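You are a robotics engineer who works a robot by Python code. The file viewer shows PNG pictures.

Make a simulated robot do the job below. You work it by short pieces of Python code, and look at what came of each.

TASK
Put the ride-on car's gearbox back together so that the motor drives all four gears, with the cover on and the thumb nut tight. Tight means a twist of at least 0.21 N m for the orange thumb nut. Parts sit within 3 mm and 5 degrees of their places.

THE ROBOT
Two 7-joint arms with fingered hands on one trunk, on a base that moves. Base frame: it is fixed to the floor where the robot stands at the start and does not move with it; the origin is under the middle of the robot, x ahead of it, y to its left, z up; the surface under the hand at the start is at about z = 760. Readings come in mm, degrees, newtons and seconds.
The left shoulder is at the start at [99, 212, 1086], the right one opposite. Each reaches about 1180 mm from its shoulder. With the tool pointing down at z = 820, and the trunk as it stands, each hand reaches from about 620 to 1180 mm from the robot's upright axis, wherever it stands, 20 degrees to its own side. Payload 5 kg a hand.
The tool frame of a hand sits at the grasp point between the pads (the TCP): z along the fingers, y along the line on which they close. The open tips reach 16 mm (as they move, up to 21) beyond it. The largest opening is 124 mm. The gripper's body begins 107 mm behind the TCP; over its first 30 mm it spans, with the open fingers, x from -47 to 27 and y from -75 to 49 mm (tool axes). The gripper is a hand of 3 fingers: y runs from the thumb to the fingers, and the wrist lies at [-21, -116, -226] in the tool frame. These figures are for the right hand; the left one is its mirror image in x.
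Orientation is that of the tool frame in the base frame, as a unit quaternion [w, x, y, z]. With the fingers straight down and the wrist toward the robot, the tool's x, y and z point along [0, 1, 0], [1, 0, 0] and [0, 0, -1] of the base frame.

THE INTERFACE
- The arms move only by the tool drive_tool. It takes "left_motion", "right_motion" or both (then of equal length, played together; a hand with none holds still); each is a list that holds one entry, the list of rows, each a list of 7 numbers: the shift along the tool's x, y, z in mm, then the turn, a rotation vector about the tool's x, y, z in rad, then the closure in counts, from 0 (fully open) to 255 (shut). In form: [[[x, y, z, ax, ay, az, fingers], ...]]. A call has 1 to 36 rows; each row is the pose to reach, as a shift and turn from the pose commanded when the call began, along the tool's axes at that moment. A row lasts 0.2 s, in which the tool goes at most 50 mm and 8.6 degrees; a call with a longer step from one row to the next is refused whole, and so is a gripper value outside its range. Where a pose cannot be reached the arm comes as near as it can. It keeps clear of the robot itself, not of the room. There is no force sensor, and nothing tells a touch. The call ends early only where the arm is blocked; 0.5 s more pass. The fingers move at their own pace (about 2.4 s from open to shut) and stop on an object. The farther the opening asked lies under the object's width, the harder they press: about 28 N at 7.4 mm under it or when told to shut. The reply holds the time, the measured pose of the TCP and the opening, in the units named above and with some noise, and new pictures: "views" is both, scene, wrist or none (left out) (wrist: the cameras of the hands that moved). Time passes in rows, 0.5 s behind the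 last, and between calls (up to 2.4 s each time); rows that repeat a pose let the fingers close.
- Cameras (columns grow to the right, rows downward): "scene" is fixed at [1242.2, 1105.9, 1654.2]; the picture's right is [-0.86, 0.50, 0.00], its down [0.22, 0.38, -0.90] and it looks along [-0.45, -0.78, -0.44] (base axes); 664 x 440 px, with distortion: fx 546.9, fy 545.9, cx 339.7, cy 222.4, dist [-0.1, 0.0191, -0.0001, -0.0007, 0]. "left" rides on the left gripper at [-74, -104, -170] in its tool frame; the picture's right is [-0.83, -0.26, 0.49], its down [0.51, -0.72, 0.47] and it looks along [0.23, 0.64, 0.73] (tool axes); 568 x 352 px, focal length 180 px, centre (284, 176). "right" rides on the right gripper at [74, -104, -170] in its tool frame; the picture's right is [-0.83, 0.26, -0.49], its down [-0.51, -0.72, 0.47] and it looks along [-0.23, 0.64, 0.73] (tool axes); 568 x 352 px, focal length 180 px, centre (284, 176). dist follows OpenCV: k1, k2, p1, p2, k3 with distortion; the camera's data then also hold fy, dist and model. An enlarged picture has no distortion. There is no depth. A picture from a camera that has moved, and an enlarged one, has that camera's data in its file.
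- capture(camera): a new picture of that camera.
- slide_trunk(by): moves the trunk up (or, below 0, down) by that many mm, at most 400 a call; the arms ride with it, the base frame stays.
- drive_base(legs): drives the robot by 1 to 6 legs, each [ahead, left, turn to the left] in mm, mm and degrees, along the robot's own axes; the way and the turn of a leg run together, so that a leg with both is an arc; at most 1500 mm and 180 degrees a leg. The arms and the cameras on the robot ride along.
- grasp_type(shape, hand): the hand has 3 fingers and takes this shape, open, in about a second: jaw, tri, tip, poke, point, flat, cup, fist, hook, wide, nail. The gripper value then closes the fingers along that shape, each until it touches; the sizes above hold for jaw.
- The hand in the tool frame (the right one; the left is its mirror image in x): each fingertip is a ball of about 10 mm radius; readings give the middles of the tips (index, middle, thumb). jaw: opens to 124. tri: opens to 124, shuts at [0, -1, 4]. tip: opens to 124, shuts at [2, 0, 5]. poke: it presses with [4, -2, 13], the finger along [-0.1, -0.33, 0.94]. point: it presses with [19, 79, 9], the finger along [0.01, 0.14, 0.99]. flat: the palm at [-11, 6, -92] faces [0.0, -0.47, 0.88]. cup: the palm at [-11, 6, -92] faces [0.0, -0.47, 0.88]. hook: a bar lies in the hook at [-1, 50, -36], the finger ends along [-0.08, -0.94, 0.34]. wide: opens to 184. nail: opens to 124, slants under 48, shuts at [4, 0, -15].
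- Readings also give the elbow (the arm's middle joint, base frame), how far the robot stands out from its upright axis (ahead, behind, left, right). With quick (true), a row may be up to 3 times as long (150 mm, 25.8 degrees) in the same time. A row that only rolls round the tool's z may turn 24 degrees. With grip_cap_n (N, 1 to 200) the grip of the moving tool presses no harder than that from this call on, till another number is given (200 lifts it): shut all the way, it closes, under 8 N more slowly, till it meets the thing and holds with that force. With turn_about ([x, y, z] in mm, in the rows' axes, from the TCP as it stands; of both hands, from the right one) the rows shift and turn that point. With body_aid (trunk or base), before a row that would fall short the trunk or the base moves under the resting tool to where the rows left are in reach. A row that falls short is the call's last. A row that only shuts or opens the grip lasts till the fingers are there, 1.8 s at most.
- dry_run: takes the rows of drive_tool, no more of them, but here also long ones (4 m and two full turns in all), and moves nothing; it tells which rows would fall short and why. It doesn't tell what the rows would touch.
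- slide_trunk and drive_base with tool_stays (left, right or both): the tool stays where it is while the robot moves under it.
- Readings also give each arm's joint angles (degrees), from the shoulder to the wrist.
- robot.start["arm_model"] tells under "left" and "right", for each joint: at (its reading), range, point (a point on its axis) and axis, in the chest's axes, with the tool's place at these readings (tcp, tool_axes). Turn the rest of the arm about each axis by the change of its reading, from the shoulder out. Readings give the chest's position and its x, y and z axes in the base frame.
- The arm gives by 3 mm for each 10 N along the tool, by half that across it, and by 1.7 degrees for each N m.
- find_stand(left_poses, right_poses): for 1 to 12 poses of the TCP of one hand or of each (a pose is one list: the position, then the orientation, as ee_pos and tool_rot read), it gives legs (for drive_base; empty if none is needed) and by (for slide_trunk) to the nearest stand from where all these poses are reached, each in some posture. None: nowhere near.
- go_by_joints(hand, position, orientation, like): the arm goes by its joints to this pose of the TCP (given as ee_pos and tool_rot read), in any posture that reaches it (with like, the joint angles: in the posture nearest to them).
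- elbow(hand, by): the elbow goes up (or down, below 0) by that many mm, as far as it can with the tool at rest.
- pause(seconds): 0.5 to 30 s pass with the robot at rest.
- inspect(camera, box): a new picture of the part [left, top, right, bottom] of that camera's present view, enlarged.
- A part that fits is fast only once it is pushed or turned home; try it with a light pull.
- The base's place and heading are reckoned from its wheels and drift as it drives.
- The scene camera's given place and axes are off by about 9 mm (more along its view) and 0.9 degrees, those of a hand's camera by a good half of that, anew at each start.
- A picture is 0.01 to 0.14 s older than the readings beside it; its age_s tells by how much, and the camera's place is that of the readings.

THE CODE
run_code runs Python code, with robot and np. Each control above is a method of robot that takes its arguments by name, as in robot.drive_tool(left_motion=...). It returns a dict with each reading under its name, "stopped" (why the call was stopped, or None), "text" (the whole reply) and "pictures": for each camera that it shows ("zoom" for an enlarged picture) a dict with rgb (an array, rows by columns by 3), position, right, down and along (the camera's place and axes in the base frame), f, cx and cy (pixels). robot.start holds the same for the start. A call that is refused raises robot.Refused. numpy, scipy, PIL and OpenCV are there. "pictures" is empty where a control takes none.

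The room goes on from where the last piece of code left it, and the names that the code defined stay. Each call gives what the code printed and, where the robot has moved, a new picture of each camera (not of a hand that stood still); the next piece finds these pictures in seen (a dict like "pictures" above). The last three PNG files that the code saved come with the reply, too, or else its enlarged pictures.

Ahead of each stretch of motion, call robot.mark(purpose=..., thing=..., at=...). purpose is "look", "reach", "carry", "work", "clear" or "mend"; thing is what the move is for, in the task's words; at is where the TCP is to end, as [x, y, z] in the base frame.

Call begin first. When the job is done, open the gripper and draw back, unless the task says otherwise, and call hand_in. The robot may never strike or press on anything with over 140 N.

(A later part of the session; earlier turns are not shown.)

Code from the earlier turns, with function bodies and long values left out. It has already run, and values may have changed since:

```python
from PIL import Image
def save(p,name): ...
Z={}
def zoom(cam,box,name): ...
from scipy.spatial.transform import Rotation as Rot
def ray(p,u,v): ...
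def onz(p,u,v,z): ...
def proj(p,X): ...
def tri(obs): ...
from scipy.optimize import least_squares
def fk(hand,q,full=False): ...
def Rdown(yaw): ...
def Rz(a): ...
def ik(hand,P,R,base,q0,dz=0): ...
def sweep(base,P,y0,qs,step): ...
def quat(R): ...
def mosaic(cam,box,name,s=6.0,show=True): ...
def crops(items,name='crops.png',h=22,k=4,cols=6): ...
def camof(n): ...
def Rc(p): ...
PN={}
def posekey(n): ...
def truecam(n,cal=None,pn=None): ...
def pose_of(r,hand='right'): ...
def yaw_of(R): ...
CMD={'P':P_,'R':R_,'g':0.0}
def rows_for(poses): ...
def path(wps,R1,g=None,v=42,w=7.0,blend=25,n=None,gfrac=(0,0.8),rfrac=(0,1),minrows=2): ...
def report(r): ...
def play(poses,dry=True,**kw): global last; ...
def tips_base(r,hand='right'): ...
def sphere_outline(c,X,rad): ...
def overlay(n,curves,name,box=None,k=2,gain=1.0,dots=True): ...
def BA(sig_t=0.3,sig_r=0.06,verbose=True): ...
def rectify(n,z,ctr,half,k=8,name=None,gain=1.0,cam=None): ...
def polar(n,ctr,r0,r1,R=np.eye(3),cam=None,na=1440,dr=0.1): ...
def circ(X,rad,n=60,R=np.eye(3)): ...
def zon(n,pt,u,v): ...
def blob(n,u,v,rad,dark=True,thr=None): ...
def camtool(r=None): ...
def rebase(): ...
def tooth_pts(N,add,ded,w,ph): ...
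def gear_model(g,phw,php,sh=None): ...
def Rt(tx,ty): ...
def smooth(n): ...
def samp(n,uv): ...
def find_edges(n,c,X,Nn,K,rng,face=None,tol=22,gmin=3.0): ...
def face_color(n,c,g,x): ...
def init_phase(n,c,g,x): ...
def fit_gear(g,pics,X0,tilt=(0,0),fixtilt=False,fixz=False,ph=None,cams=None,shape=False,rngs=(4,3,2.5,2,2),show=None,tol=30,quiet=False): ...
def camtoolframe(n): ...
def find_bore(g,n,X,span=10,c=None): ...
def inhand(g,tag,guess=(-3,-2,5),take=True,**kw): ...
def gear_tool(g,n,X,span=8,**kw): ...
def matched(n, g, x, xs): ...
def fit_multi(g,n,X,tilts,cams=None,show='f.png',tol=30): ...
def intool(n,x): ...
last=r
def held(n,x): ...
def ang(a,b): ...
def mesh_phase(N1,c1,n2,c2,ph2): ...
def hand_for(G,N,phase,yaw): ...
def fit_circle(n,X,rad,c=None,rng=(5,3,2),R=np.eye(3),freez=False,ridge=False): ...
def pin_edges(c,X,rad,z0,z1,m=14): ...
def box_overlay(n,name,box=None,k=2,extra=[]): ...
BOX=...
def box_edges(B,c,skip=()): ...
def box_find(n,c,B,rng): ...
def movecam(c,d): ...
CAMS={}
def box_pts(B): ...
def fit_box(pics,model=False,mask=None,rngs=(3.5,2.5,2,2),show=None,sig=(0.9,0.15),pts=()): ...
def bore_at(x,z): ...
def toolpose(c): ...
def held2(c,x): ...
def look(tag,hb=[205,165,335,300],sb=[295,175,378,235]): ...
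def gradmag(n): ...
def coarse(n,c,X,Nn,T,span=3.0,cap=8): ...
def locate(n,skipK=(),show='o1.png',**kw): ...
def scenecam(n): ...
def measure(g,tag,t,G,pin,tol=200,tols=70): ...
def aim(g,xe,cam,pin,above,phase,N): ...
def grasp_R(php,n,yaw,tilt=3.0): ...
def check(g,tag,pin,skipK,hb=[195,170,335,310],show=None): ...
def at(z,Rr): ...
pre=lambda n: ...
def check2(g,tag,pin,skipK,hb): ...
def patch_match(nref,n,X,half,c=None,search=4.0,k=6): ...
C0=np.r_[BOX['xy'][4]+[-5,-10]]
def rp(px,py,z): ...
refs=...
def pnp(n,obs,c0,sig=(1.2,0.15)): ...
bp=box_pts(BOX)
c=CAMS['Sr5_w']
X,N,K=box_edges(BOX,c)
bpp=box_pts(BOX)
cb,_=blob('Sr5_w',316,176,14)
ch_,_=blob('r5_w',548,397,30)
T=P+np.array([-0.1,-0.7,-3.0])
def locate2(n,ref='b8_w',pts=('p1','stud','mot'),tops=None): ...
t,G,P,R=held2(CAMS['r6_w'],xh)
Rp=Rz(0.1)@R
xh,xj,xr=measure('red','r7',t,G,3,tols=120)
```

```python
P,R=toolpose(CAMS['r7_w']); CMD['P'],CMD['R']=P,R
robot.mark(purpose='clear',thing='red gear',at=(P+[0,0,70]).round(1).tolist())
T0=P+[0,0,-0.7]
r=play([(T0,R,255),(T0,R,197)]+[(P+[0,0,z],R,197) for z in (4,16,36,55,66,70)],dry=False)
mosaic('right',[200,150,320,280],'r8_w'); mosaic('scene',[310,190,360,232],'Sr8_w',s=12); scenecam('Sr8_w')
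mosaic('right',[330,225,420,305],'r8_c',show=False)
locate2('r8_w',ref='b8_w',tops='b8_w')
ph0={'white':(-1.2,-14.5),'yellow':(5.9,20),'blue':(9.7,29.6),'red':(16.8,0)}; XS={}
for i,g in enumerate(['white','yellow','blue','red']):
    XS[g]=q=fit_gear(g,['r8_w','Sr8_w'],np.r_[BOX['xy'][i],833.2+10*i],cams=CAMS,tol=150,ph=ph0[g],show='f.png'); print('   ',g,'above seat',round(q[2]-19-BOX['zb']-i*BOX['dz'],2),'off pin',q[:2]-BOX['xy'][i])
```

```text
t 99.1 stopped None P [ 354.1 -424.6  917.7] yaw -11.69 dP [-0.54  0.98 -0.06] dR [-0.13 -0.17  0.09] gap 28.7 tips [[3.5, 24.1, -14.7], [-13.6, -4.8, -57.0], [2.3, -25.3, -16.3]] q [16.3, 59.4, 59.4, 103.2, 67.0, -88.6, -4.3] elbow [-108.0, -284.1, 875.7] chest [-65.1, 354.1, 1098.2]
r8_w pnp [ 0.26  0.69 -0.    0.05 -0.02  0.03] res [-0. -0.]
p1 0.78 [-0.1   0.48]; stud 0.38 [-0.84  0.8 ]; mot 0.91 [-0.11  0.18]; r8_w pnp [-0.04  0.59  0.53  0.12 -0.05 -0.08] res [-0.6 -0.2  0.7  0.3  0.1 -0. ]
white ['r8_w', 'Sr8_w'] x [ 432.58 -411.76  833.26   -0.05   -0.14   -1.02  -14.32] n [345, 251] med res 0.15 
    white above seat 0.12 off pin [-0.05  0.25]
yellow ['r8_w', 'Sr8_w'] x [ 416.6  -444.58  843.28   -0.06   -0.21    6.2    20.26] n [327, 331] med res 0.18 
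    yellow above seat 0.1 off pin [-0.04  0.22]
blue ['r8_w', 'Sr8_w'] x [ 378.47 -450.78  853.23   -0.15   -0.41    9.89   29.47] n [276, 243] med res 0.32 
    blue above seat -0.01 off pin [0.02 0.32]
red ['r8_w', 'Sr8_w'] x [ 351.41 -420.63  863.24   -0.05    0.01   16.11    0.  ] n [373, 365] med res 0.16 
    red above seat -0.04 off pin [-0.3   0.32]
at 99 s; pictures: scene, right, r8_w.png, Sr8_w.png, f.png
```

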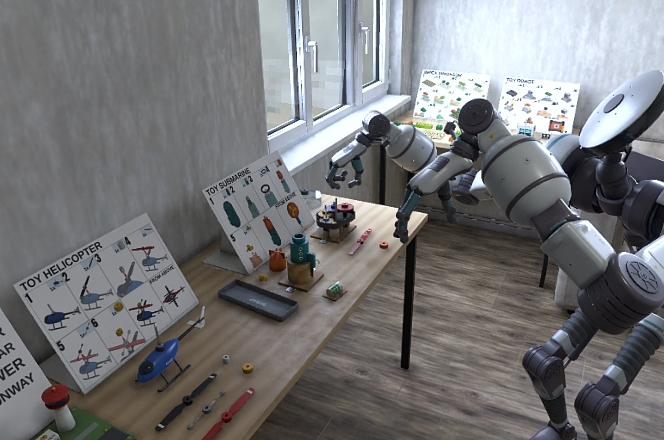

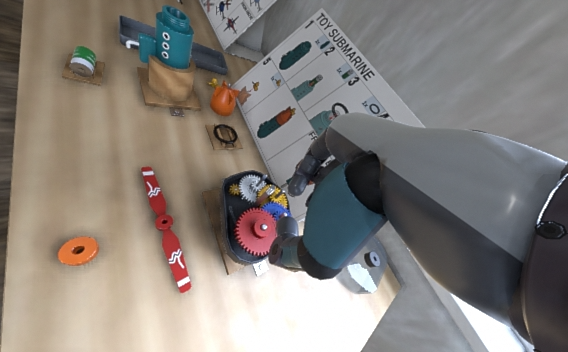

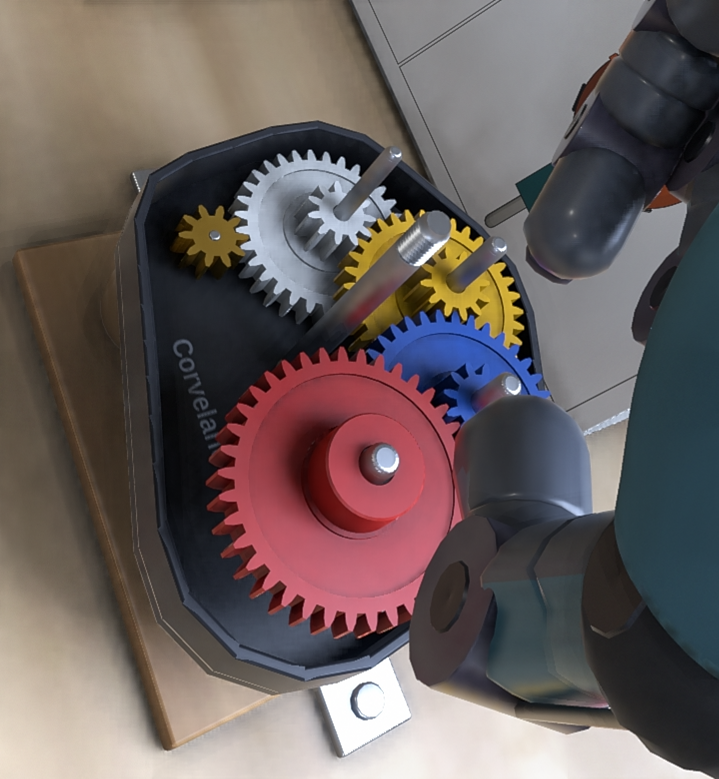

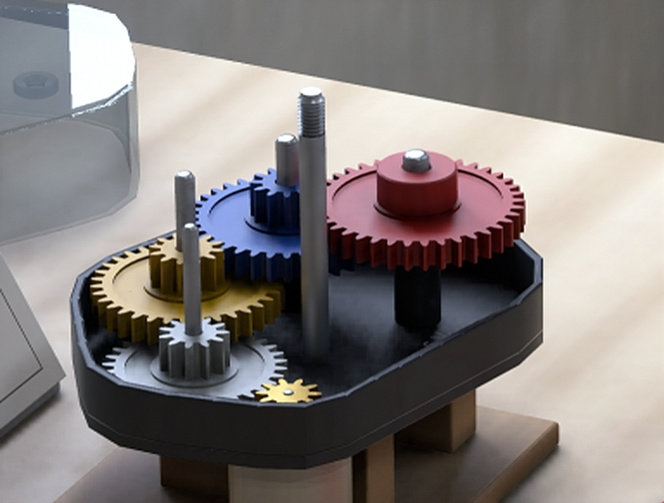

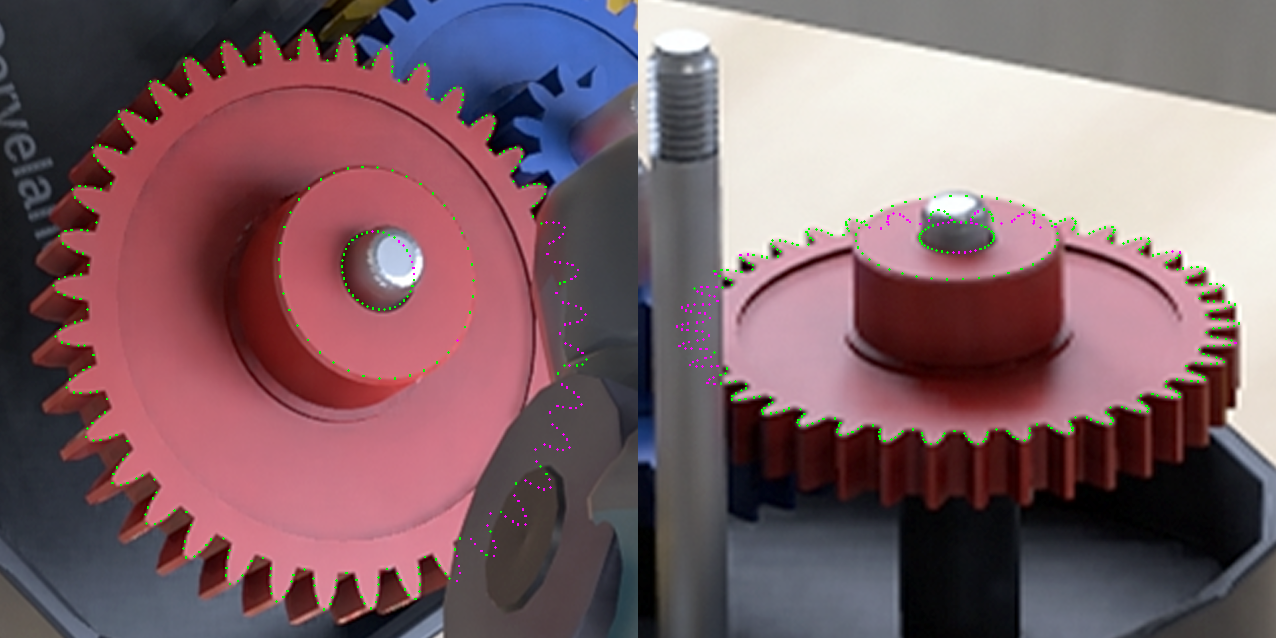

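```python
mosaic('scene',[290,180,335,215],'Sc_c',s=14,show=True); scenecam('Sc_c')
mosaic('scene',[240,90,430,230],'S_sill',s=4,show=True)
save(Z['r8_c'],'r8_c.png')
Z['A_full']=dict(robot.start['pictures']['right'],cam='right')
```

```text
at 99 s; pictures: Sc_c.png, S_sill.png, r8_c.png
```

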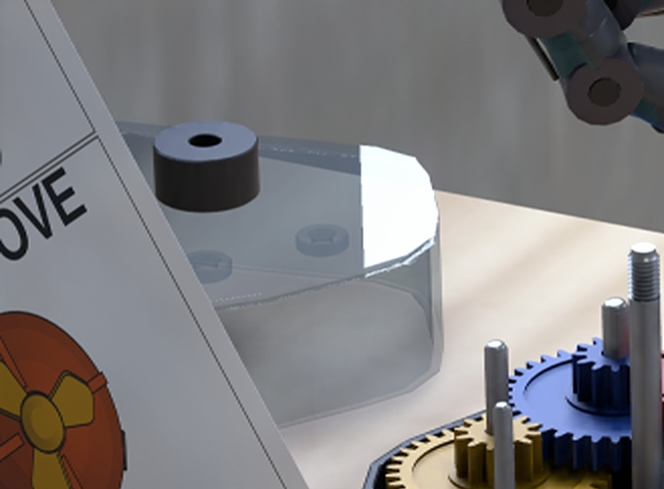

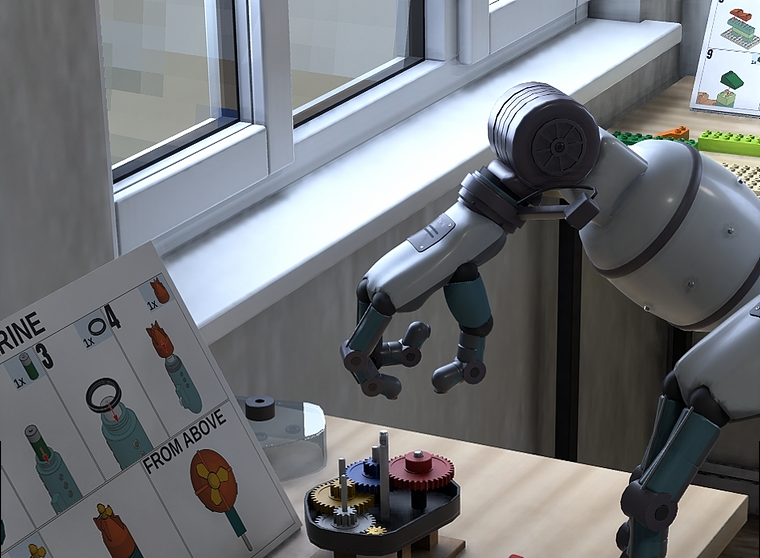

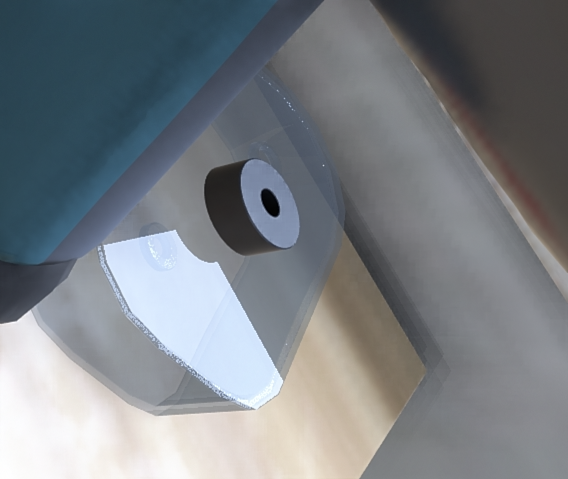

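```python
def plane(c,a,b): o,d1=ray(c,*a); _,d2=ray(c,*b); n=np.cross(d1,d2); return n,n@o
n1,k1=plane(truecam('S_sill'),(200,329),(480,152)); n2,k2=plane(truecam('A_full'),(245,260),(257,350))
for x_ in (400,200):
    yz=np.linalg.solve([n1[1:],n2[1:]],[k1-n1[0]*x_,k2-n2[0]*x_]); print('sill edge',x_,yz,'normal coord',x_*.583-yz[0]*.812)
A=truecam('A_full'); print('board rear foot',onz(A,226,236,760),onz(A,145,246,760),'table corner',onz(truecam('r8_c'),426,373,760))
print('knob',tri([(truecam('A_cov'),314.2,314.7),(truecam('B_far'),735.2,193.3),(truecam('r8_c'),270.3,203),(CAMS['Sc_c'],205,141)]))
mosaic('right',[200,150,320,280],'tmp',show=False)
ims=[rectify(n,829.7,np.r_[C0,0],82,k=5.5,gain=2.0,cam=CAMS[n]) for n in ['b4_w','A_box']]
im=Image.fromarray(np.hstack(ims)); im.save('rect.png')
```

```text
sill edge 400 [-768.03  882.43] normal coord 856.8440827036382
sill edge 200 [-897.82  883.56] normal coord 845.6292443753777
board rear foot [ 521.46 -690.98  760.  ] [ 432.16 -547.31  760.  ] table corner [ 341.45 -869.22  760.  ]
knob (array([ 370.29, -703.82,  819.34]), [0.2, 0.0, 0.2, 0.3])
at 99 s; pictures: rect.png
```

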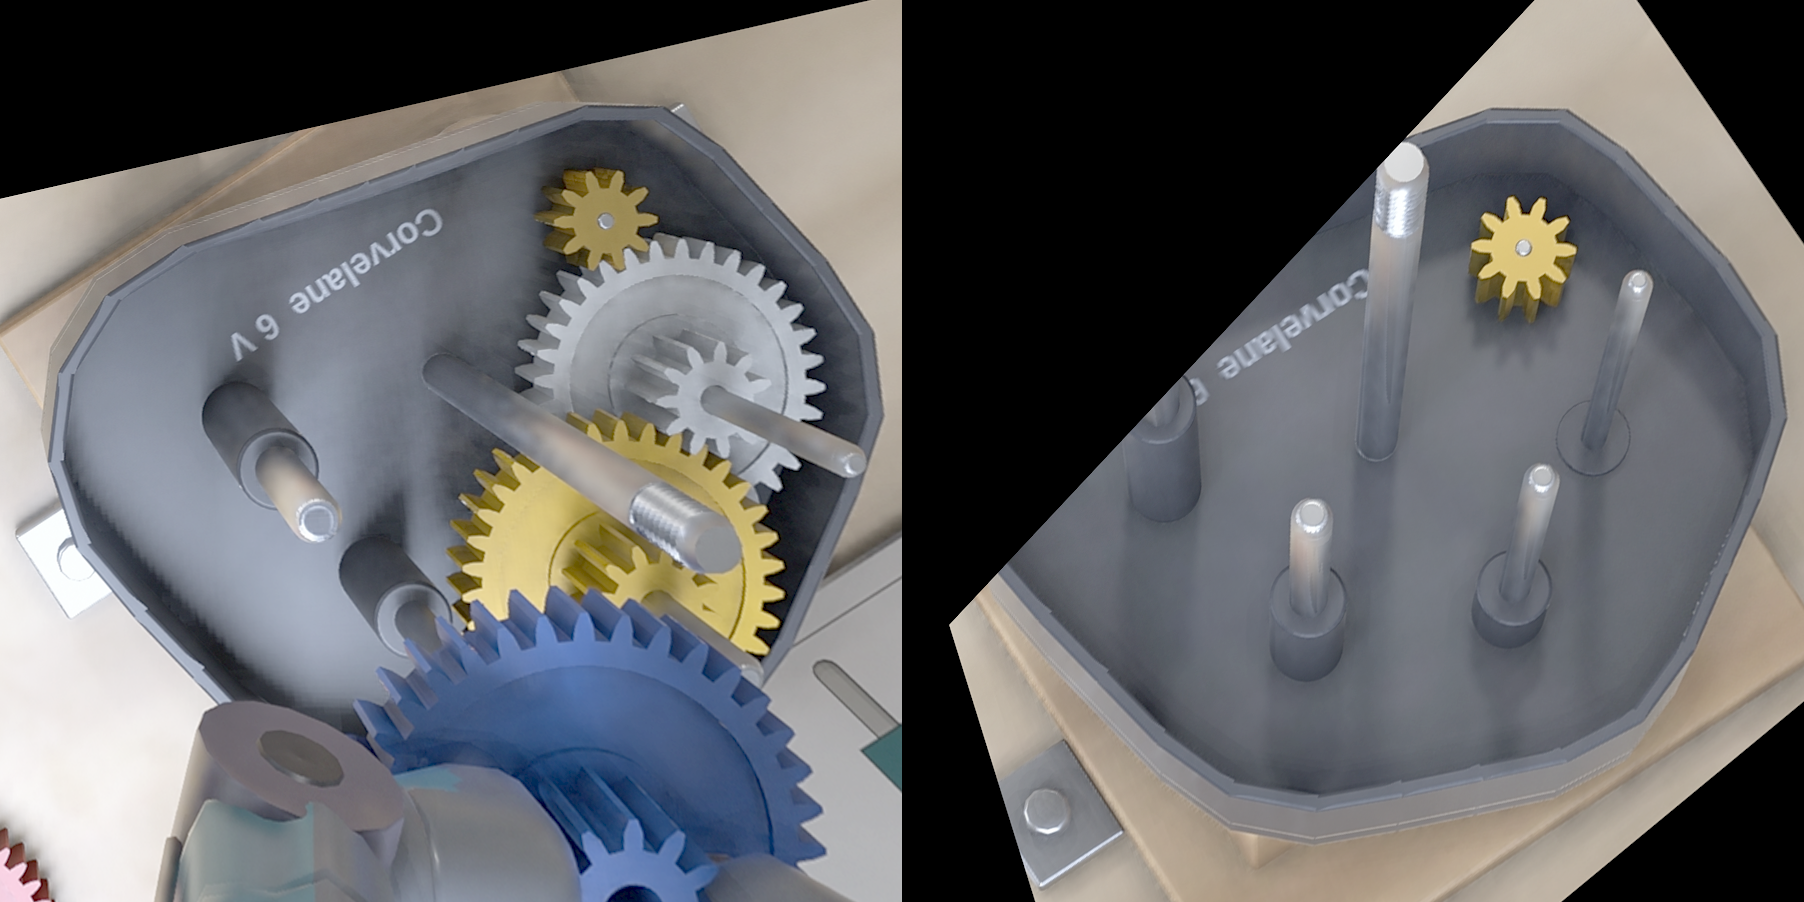

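```python
V=np.array([(587,107),(666,109),(723,147),(828,268),(873.5,332.5),(884.5,416),(869,468),(788,655),(742,723),(665,770),(413,806),(327,788),(250,737),(78,545),(48,460),(60,373),(107,296),(184,245)],float)
POLY=np.c_[C0[0]+(V[:,0]-451)/5.5,C0[1]-(V[:,1]-451)/5.5]-BOX['xy'][4]
PINS=BOX['xy'][:4]-BOX['xy'][4]
CV=dict(rk=15.0,rbore=4.75,hk=16.0,H=43.3,zb=20.0,rb=7.2,off=0.0)
def poly_pts(off=0.0,step=5.0):
    P=[];N=[]
    for a,b in zip(POLY,np.roll(POLY,-1,0)):
        L=np.linalg.norm(b-a); d=(b-a)/L; n=np.array([-d[1],d[0]]); m=max(2,int(L/step))
        for s in (np.arange(m)+0.5)/m: P.append(a+d*L*s+n*off); N.append(n)
    return np.array(P),np.array(N)
def cover_model(cv,x,c):
    R=Rt(*x[3:5])@Rz(x[5]); o=R.T@(c['position']-x[:3]); X=[];N=[];T=[];K=[]; e=circ(np.zeros(3),1,48); up=np.array([0,0,1.])
    def add(p,n,k,t=None): X.append(p);N.append(n);T.append(np.cross(up,n) if t is None else np.tile(t,(len(p),1)));K.extend([k]*len(p))
    add(e*cv['rk'],e,0); add(e[::2]*cv['rbore'],-e[::2],1); add(e*cv['rk']-up*cv['hk'],e,2)
    for p in PINS: add(np.r_[p,-cv['zb']]+e[::2]*cv['rb'],e[::2],3)
    p,n=poly_pts(cv['off']); n3=np.c_[n,0*n[:,0]]
    add(np.c_[p,np.full(len(p),-cv['hk'])],n3,4); add(np.c_[p,np.full(len(p),-cv['hk']-cv['H'])],n3,5)
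    X,N,T,K=np.vstack(X),np.vstack(N),np.vstack(T),np.array(K); facing=np.sum((o-X)*N,1)>0
    vis=~(((K==2)|(K==5))&~facing)
    return X@R.T+x[:3],N@R.T,T@R.T,K,vis
def edge_search(n,c,X,T,rng,gmin=1.5,ratio=0.45):
    u=proj(c,X); t2=proj(c,X+0.1*T)-u; t2/=np.linalg.norm(t2,axis=1)[:,None]; n2=np.c_[-t2[:,1],t2[:,0]]
    s=np.arange(-rng,rng+.01,0.25); pr=sum(samp(n,u[:,None,:]+t2[:,None,:]*k+n2[:,None,:]*s[None,:,None]) for k in (-1.5,0,1.5))/3
    gr=np.linalg.norm(np.gradient(pr,0.25,axis=1),axis=2); i=gr[:,1:-1].argmax(1)+1; j=np.arange(len(i))
    w=np.clip(gr-0.6*gr[j,i][:,None],0,None)*(np.abs(s[None]-s[i][:,None])<1.6); off=(w*s).sum(1)/(w.sum(1)+1e-9); E=u+n2*off[:,None]
    gt=np.linalg.norm(samp(n,E+t2*1.5)-samp(n,E-t2*1.5),axis=1)/3
    return E,n2,(gr[j,i]>gmin)&(np.abs(off)<rng-0.5)&(pr.min((1,2))>=0)&(gt<ratio*gr[j,i])
def fit_cover(pics,x0,cams=None,shape=False,fixtilt=False,rngs=(6,4,3,2.5,2.5),show='f.png',kinds=None,zprior=None):
    C={n:(cams or {}).get(n) or truecam(n) for n in pics}; ks=list(CV); v0=np.array([CV[k] for k in ks]); x=np.r_[x0,v0 if shape else []]
    cvf=lambda x:dict(zip(ks,x[6:])) if shape else CV
    for rng in rngs:
        ed={}
        for n in pics:
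            X,N,T,K,vis=cover_model(cvf(x),x,C[n]); E,n2,ok=edge_search(n,C[n],X,T,rng); ok&=vis
            if kinds is not None: ok&=np.isin(K,kinds)
            ed[n]=(E,n2,ok,np.where(K<=2,1.5,1.0))
        def f(x):
            r=[(np.sum((proj(C[n],cover_model(cvf(x),x,C[n])[0][ok])-E[ok])*n2[ok],1))*w[ok] for n,(E,n2,ok,w) in ed.items()]
            r.append((x[3:5]-x0[3:5])*(100 if fixtilt else 0.05)); r.append([(x[2]-x0[2])*(zprior or 0.001)])
            if shape: r.append((x[6:]-v0)*0.2)
            return np.concatenate(r)
        s=least_squares(f,x,loss='cauchy',f_scale=0.8); x=s.x
    print('cover',pics,x[:6],'n',[int(e[2].sum()) for e in ed.values()],'med %.2f'%np.median(np.abs(s.fun)),{k:round(v,2) for k,v in cvf(x).items()} if shape else '')
    if show:
        ims=[]
        for n in pics:
            X,N,T,K,vis=cover_model(cvf(x),x,C[n]); u=proj(C[n],X); ok=ed[n][2]; ctr=(u.max(0)+u.min(0))/2; h=(u.max(0)-u.min(0)).max()/2+12; W=850 if len(pics)<3 else 640
            overlay(n,[u[ok],u[~ok&vis]],show,box=[ctr[0]-h,ctr[1]-h,ctr[0]+h,ctr[1]+h],k=W/2/h); ims.append(np.array(Image.open(show))[:W-2,:W-2])
        Image.fromarray(np.hstack(ims)).save(show)
    return x
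xc=fit_cover(['A_cov','B_far','Sc_c'],np.array([370.3,-703.8,819.3,0,0,115.0]),cams=CAMS,shape=True,fixtilt=True,rngs=(9,7,5,4,3,2.5))
```

```text
cover ['A_cov', 'B_far', 'Sc_c'] [ 370.3  -703.77  819.55    0.     -0.    114.68] n [252, 259, 168] med 0.56 {'rk': np.float64(14.65), 'rbore': np.float64(4.6), 'hk': np.float64(15.82), 'H': np.float64(42.91), 'zb': np.float64(19.2), 'rb': np.float64(7.44), 'off': np.float64(-0.02)}
at 99 s; pictures: f.png
```

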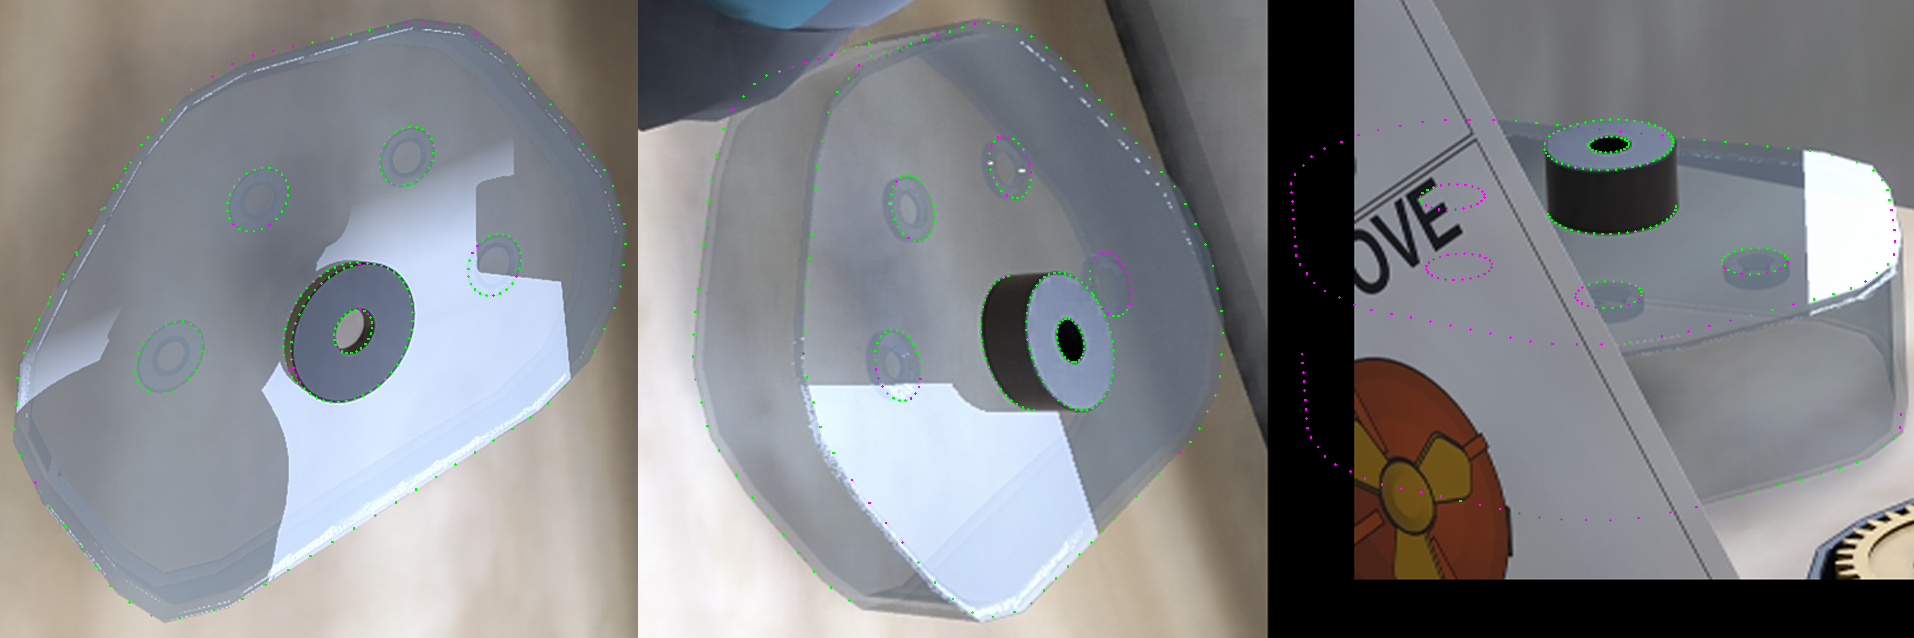

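```python
CV.update(rk=14.65,rbore=4.6,hk=15.9,H=43.0,zb=19.2,rb=7.4,off=0.0)
WANTC=np.array([3.9,-1.6,-19.7])
P,R=toolpose(CAMS['r8_w']); CMD['P'],CMD['R']=P,R
Rg=grasp_R(0,0,38); T=xc[:3]-Rg@WANTC+[0,0,32]
ps=path([[335,-560,915],[360,-690,880],T],Rg,g=174,v=38,blend=35,rfrac=(0.05,0.9))
Rpl=Rz(-114.7)@Rg; Tpl=np.r_[BOX['xy'][4],889.0]-Rpl@WANTC
test=[ps[3],ps[7],ps[-1],(T-[0,0,32],Rg,174),(np.array([330,-640,900.]),Rz(-25)@Rg,174),(np.array([350,-520,950.]),Rz(-70)@Rg,174),(Tpl+[0,0,80],Rpl,174),(Tpl,Rpl,174)]
print(robot.dry_run(right_motion=[rows_for(test)])['text'])
for p in ps: print(p[0].round(0),end=' ')
```

```text
right hand would fall short: row 2, 3, 4, 5 (row 2: joint 5 at its end (1 is at the shoulder); short by 17.0 mm and 3.0 degrees; another posture of the arm reaches the last pose; with body_aid the robot looks for a place from which the rows are in reach)
right fingertips at the last pose, as now bent (base frame): [[398.0, -438.0, 887.0], [374.0, -412.0, 927.0], [385.0, -391.0, 886.0]]
[ 353. -437.  917.] [ 349. -463.  917.] [ 344. -497.  916.] [ 339. -532.  915.] [ 338. -566.  912.] [ 343. -600.  904.] [ 349. -633.  895.] [ 355. -666.  886.] [ 364. -693.  866.] [ 371. -702.  843.] [ 375. -705.  832.]
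at 99 s; pictures: scene
```

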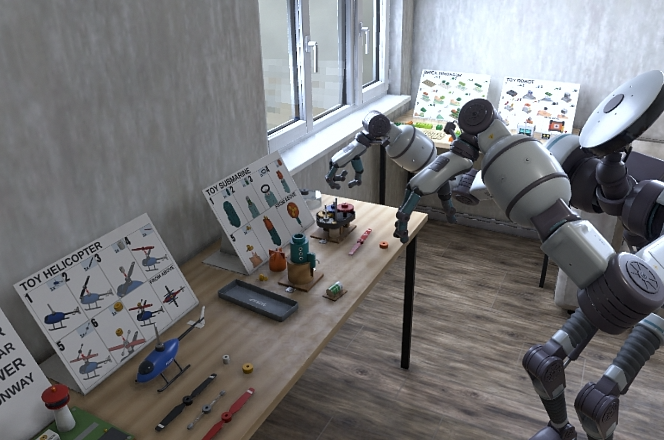

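```python
for yp in (-20,-10,0,10):
    Rg=grasp_R(0,0,yp); Tg=xc[:3]-Rg@WANTC; Rpl=Rz(-114.7)@Rg; Tpl=np.r_[BOX['xy'][4],889.0]-Rpl@WANTC
    test=[(np.array([335,-560,915.]),Rg,174),(Tg+[0,0,32],Rg,174),(Tg,Rg,174),(np.array([330,-640,900.]),Rz(-25)@Rg,174),(np.array([350,-520,950.]),Rz(-70)@Rg,174),(Tpl+[0,0,80],Rpl,174),(Tpl,Rpl,174)]
    print(yp,robot.dry_run(right_motion=[rows_for(test)])['text'].split('\n')[0])
    q=np.array(last['right_joint angles']); base=(-152+2,354,0)
    for P_,R_,_ in test:
        q,e,mg,el=ik('right',P_,R_,(-149,354,0),q); print('    ',q.round(0),round(e,1),round(mg),el.round(0))
```

```text
-20 every row is in reach
     [  6.  66.  65.  85.  70. -79.  -9.] 0.0 36 [-118. -309.  938.]
     [ 38.  78.  24.  45.  83. -64. -33.] 0.0 43 [ -14. -328. 1001.]
     [ 40.  75.  24.  44.  82. -63. -35.] 0.0 42 [ -10. -324.  982.]
     [ 11.  68.  60.  78.  54. -76.  11.] 0.0 39 [ -97. -314.  946.]
     [ -17.   79.   70.   98.   44. -101.   76.] 0.0 14 [ -91. -333. 1041.]
     [ -66.   87.  111.  100.   63. -115.  130.] 49.5 0 [ -36. -337. 1097.]
     [  14.  104.   10.   94.   77. -108.  140.] 0.0 7 [  30. -320. 1186.]
-10 every row is in reach
     [  5.  68.  65.  81.  78. -79. -21.] 0.0 36 [-114. -313.  950.]
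     [ 59.  78.   9.  35.  86. -70. -49.] 0.0 33 [  20. -326. 1011.]
     [ 58.  75.  12.  34.  84. -69. -51.] 0.0 32 [  25. -322.  993.]
     [ 11.  69.  60.  75.  61. -75.  -2.] 0.0 40 [ -94. -315.  948.]
     [-16.  76.  71.  99.  45. -96.  67.] 0.0 19 [-107. -330. 1027.]
     [ -66.   87.  111.  101.   59. -115.  121.] 33.1 0 [ -35. -337. 1097.]
     [  14.   95.   17.   98.   64. -112.  130.] 0.0 3 [   2. -333. 1125.]
0 every row is in reach
     [ -2.  71.  68.  76.  89. -78. -32.] 0.0 37 [-116. -321.  981.]
     [ 94.  75. -15.  17.  82. -77. -68.] 0.0 15 [  82. -317. 1046.]
     [ 95.  73.  -8.  13.  75. -76. -72.] 0.0 11 [  95. -313. 1040.]
     [  1.  72.  65.  71.  74. -71. -13.] 0.0 44 [-106. -322.  981.]
     [-14.  74.  72. 100.  47. -91.  57.] 0.0 24 [-121. -327. 1014.]
     [ -66.   88.  111.  102.   56. -115.  113.] 15.2 0 [ -33. -337. 1097.]
     [  -2.   89.   39.  102.   55. -113.  118.] 0.0 2 [ -19. -336. 1081.]
10 right hand would fall short: row 2, 3 (row 2: joint 5 at its end (1 is at the shoulder); short by 26.0 mm and 0.0 degrees; another posture of the arm reaches the last pose; with body_aid the robot looks for a place from which the rows are in reach)
     [ -1.  73.  66.  71.  96. -82. -44.] 0.0 33 [-102. -325.  994.]
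     [107.  74. -28.   9.  85. -80. -80.] 12.3 7 [ 104. -312. 1068.]
     [101.  73. -25.   9.  88. -78. -82.] 13.4 7 [ 104. -311. 1052.]
     [109. 104. -76.  66. 112. -53. -29.] 0.0 43 [-127. -330. 1119.]
     [ 89. 112. -57.  99.  69. -62.  60.] 0.0 35 [-161. -312. 1195.]
     [ 47. 107. -15. 104.  68. -99. 113.] 0.0 16 [ -40. -319. 1219.]
     [ 31. 116. -19. 105.  74. -81. 123.] 0.0 31 [   0. -293. 1282.]
at 99 s; pictures: scene
```

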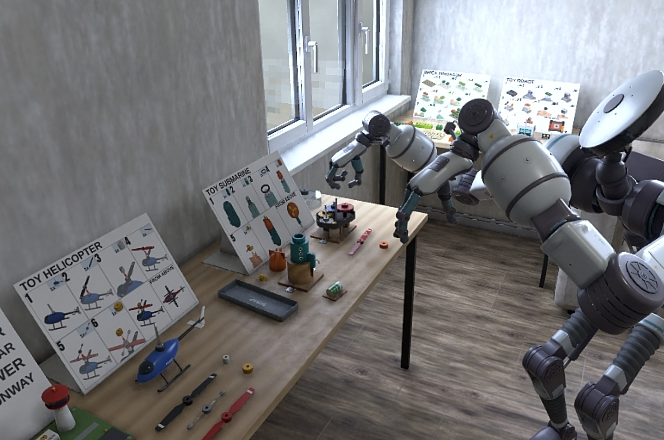

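```python
PC=np.array([3.9,-1.4,-15.6])
def lean_R(yaw,lean):
    R=grasp_R(0,0,yaw); out=R@Rot.from_euler('y',lean,degrees=True).as_matrix()
    if (-out[:,2])@R[:,0]*lean<0: out=R@Rot.from_euler('y',-lean,degrees=True).as_matrix()
    return out
nrm=np.array([0.545,-0.839,0])
hand_pts={'index PIP':([0,62,-45],11),'middle MCP':([-15,55,-95],13),'palm':([-37,45,-110],0),'back':([-37,-20,-160],0),'wrist':([-21,-116,-226],55)}
for yp,ln in ((10,12),(15,14),(5,12)):
    Rg=lean_R(yp,ln); Tg=xc[:3]-[0,0,3.5]-Rg@PC; Rpl=Rz(-114.7)@Rg; Tpl=np.r_[BOX['xy'][4],885.5]-Rpl@PC
    test=[(np.array([335,-560,915.]),Rg,174),(Tg+[0,0,32],Rg,174),(Tg,Rg,174),(np.array([330,-640,900.]),Rz(-25)@Rg,174),(np.array([350,-520,950.]),Rz(-70)@Rg,174),(Tpl+[0,0,80],Rpl,174),(Tpl,Rpl,174)]
    print(yp,ln,robot.dry_run(right_motion=[rows_for(test)])['text'].split('\n')[0],{k:round(862-(Tg+Rg@np.array(p))@nrm-r_) for k,(p,r_) in hand_pts.items()})
    print('   ',ik('right',Tg,Rg,(-149,354,0),np.array([50,75,15,35,84,-69,-51.]))[0].round(0),ik('right',Tpl,Rpl,(-149,354,0),np.array([20,110,0,98,70,-100,120.]))[0].round(0))
```

```text
10 12 every row is in reach {'index PIP': 37, 'middle MCP': 35, 'palm': 35, 'back': 71, 'wrist': 82}
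    [ 58.  75.  12.  34.  87. -71. -74.] [ 19. 120. -11.  98.  84. -85. 114.]
15 14 every row is in reach {'index PIP': 43, 'middle MCP': 41, 'palm': 41, 'back': 73, 'wrist': 79}
    [ 61.  75.  10.  32.  88. -73. -81.] [ 20. 120. -12.  99.  82. -84. 109.]
5 12 every row is in reach {'index PIP': 32, 'middle MCP': 31, 'palm': 32, 'back': 73, 'wrist': 91}
    [ 49.  75.  19.  39.  86. -68. -67.] [ 17. 121. -10.  96.  87. -87. 117.]
at 99 s; pictures: scene
```

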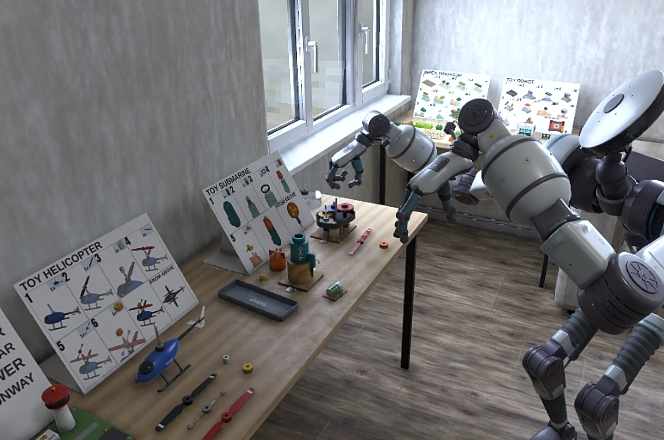

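```python
Rg=lean_R(10,12); Tg=xc[:3]-[0,0,3.5]-Rg@PC; T=Tg+[0,0,32]
ps=path([[335,-560,915],[358,-680,880],T],Rg,g=174,v=38,blend=35,rfrac=(0.05,0.7))
robot.mark(purpose='reach',thing='cover',at=T.round(1).tolist())
r=play(ps)
mosaic('right',[195,140,350,310],'c1_w'); mosaic('scene',[285,160,345,215],'Sc1_w',s=10); scenecam('Sc1_w')
```

```text
dry: every row is in reach
right fingertips at the last pose, as now bent (base frame): [[396.0, -700.0, 850.0], [366.0, -713.0, 893.0], [347.0, -709.0, 849.0]]
t 102.3 stopped None P [ 373.3 -711.5  835.1] yaw 10.36 dP [-0.35 -1.16  1.41] dR [ 0.17 -0.15  0.37] gap 38.3 tips [[4.5, 29.5, -14.0], [-13.6, -4.8, -57.0], [3.0, -29.9, -16.9]] q [61.1, 81.0, -4.6, 33.6, 101.7, -68.8, -74.1] elbow [17.3, -329.1, 1032.2] chest [-67.0, 354.8, 1100.4]
at 102 s; pictures: scene, right, c1_w.png, Sc1_w.png
```

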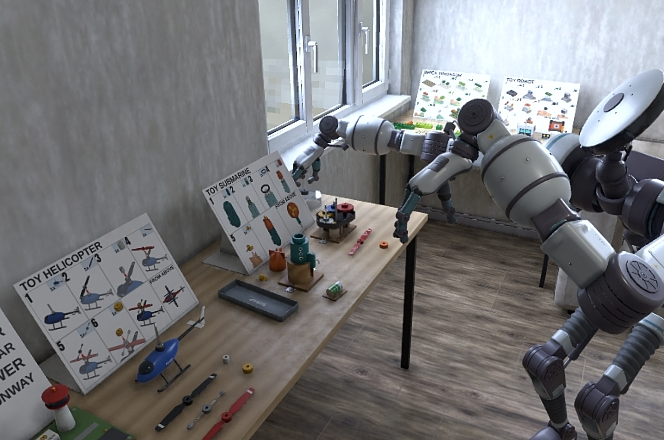

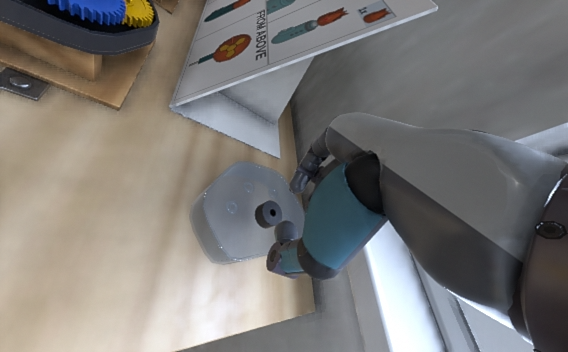

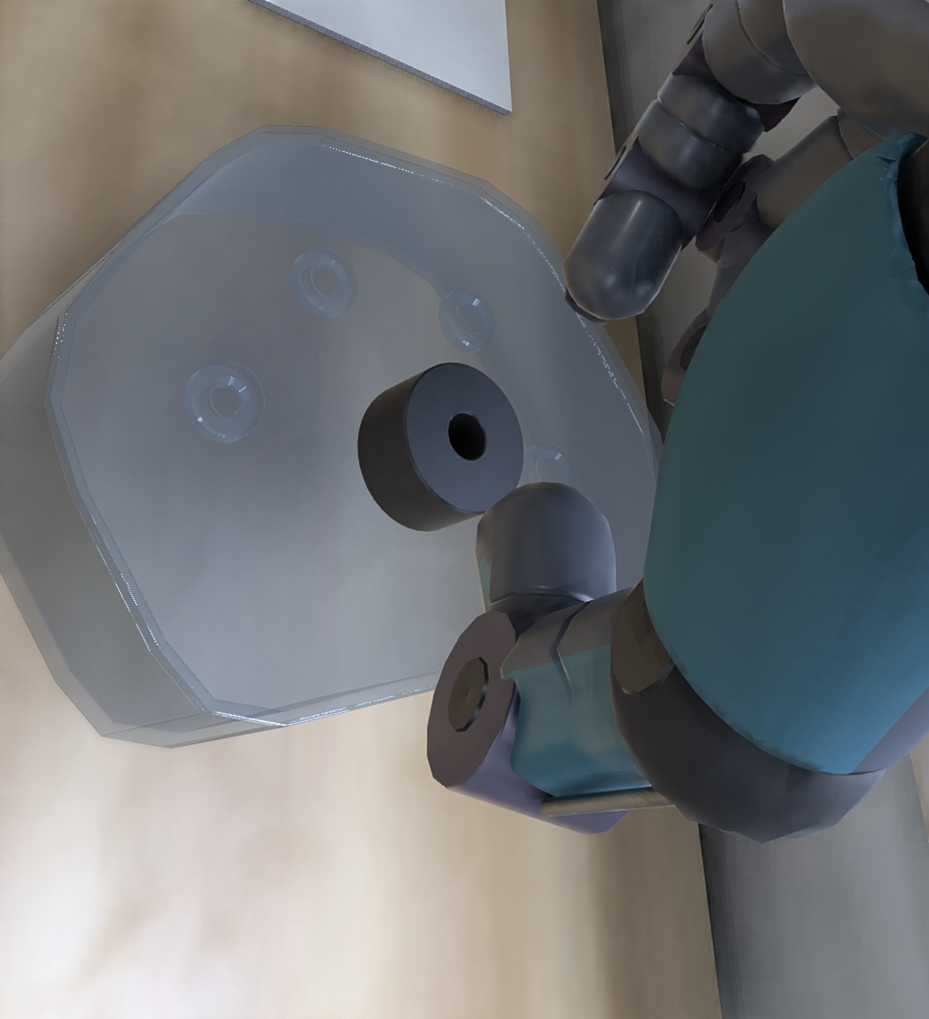

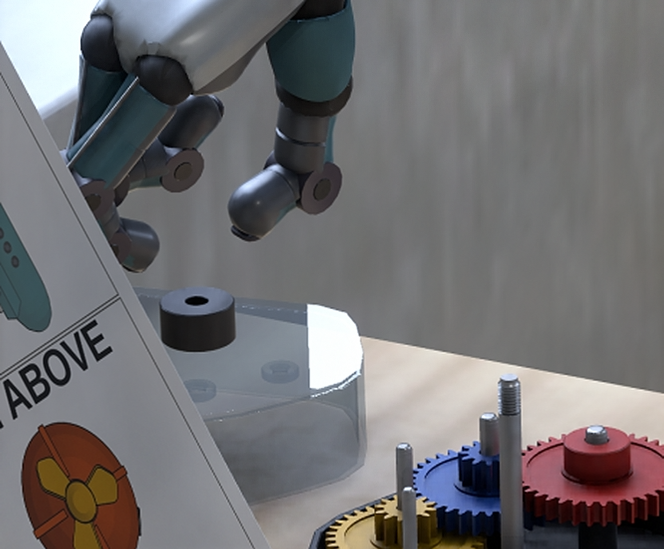

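```python
mosaic('right',[180,150,320,275],'c1_x',show=False)
c=truecam('c1_x'); cb,_=blob('c1_w',467,436,34); x0=xc[:6].copy(); x0[:3]=onz(truecam('c1_w'),*cb,xc[2])
x1=fit_cover(['c1_x'],x0,fixtilt=True,rngs=(9,6,4,3,2.5))
P,R=camtoolframe('c1_x'); print(R.T@(x1[:3]-P))
T=x1[:3]-[0,0,3.7]-Rg@PC; print(T-P)
```

```text
cover ['c1_x'] [ 371.63 -704.61  819.54    0.     -0.    114.75] n [206] med 0.74 
[10.72 -2.73 14.38]
[  0.23   0.48 -34.48]
at 102 s; pictures: f.png
```

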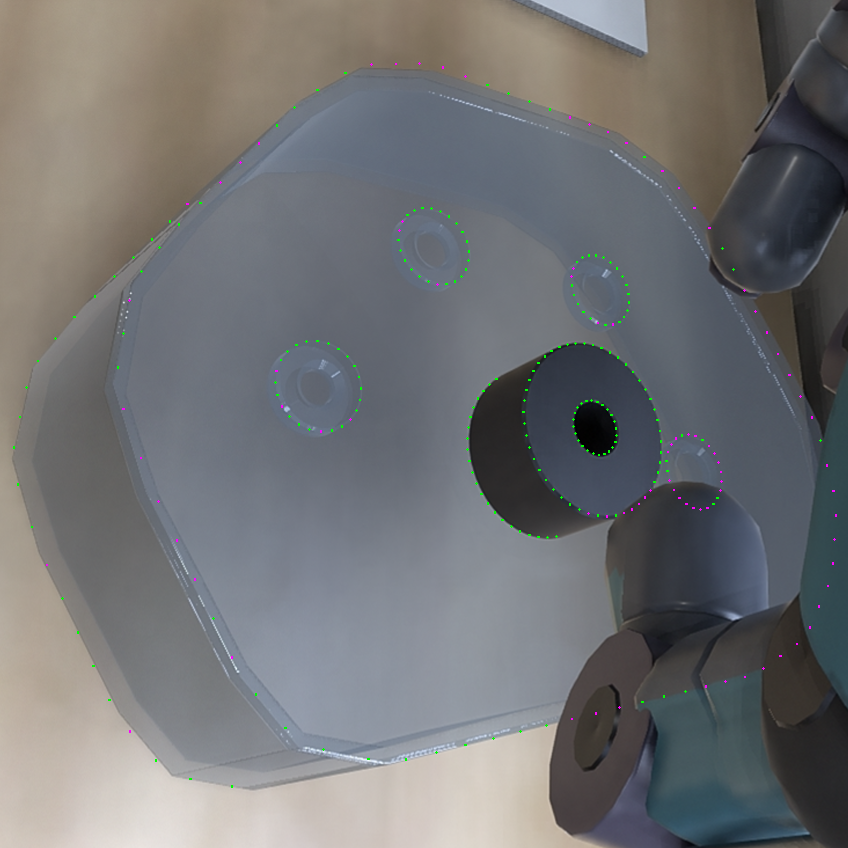

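```python
CMD['P'],CMD['R']=P,R; Rg=R; T=x1[:3]-[0,0,3.7]-Rg@PC
robot.mark(purpose='reach',thing='cover',at=T.round(1).tolist())
r=play(path([T],Rg,v=10),dry=False)
mosaic('right',[175,120,335,280],'c2_w',show=True); mosaic('scene',[285,170,345,215],'Sc2_w',s=11); scenecam('Sc2_w')
P,R=camtoolframe('c2_w'); x0=x1[:6].copy(); x0[:3]=P+R@PC+[0,0,3.7]
x2=fit_cover(['c2_w'],x0,fixtilt=True,rngs=(9,6,4,3,2.5)); print('knob top minus pinch centre',x2[:3]-(P+R@PC),R.T@(x2[:3]-[0,0,3.7]-P))
```

```text
t 103.9 stopped None P [ 374.2 -710.2  799.5] yaw 10.36 dP [-0.87  0.95 -1.99] dR [0.01 0.15 0.04] gap 38.3 tips [[4.5, 29.5, -14.0], [-13.6, -4.8, -57.0], [3.0, -29.9, -16.9]] q [58.3, 79.2, -3.1, 32.8, 102.3, -66.8, -75.8] elbow [19.5, -325.5, 1019.3] chest [-67.2, 354.7, 1100.4]
cover ['c2_w'] [ 370.75 -704.65  819.68    0.     -0.    114.65] n [173] med 0.90 
knob top minus pinch centre [-0.48 -0.02  4.35] [  3.82  -1.84 -16.27]
at 104 s; pictures: scene, right, c2_w.png, Sc2_w.png, f.png
```

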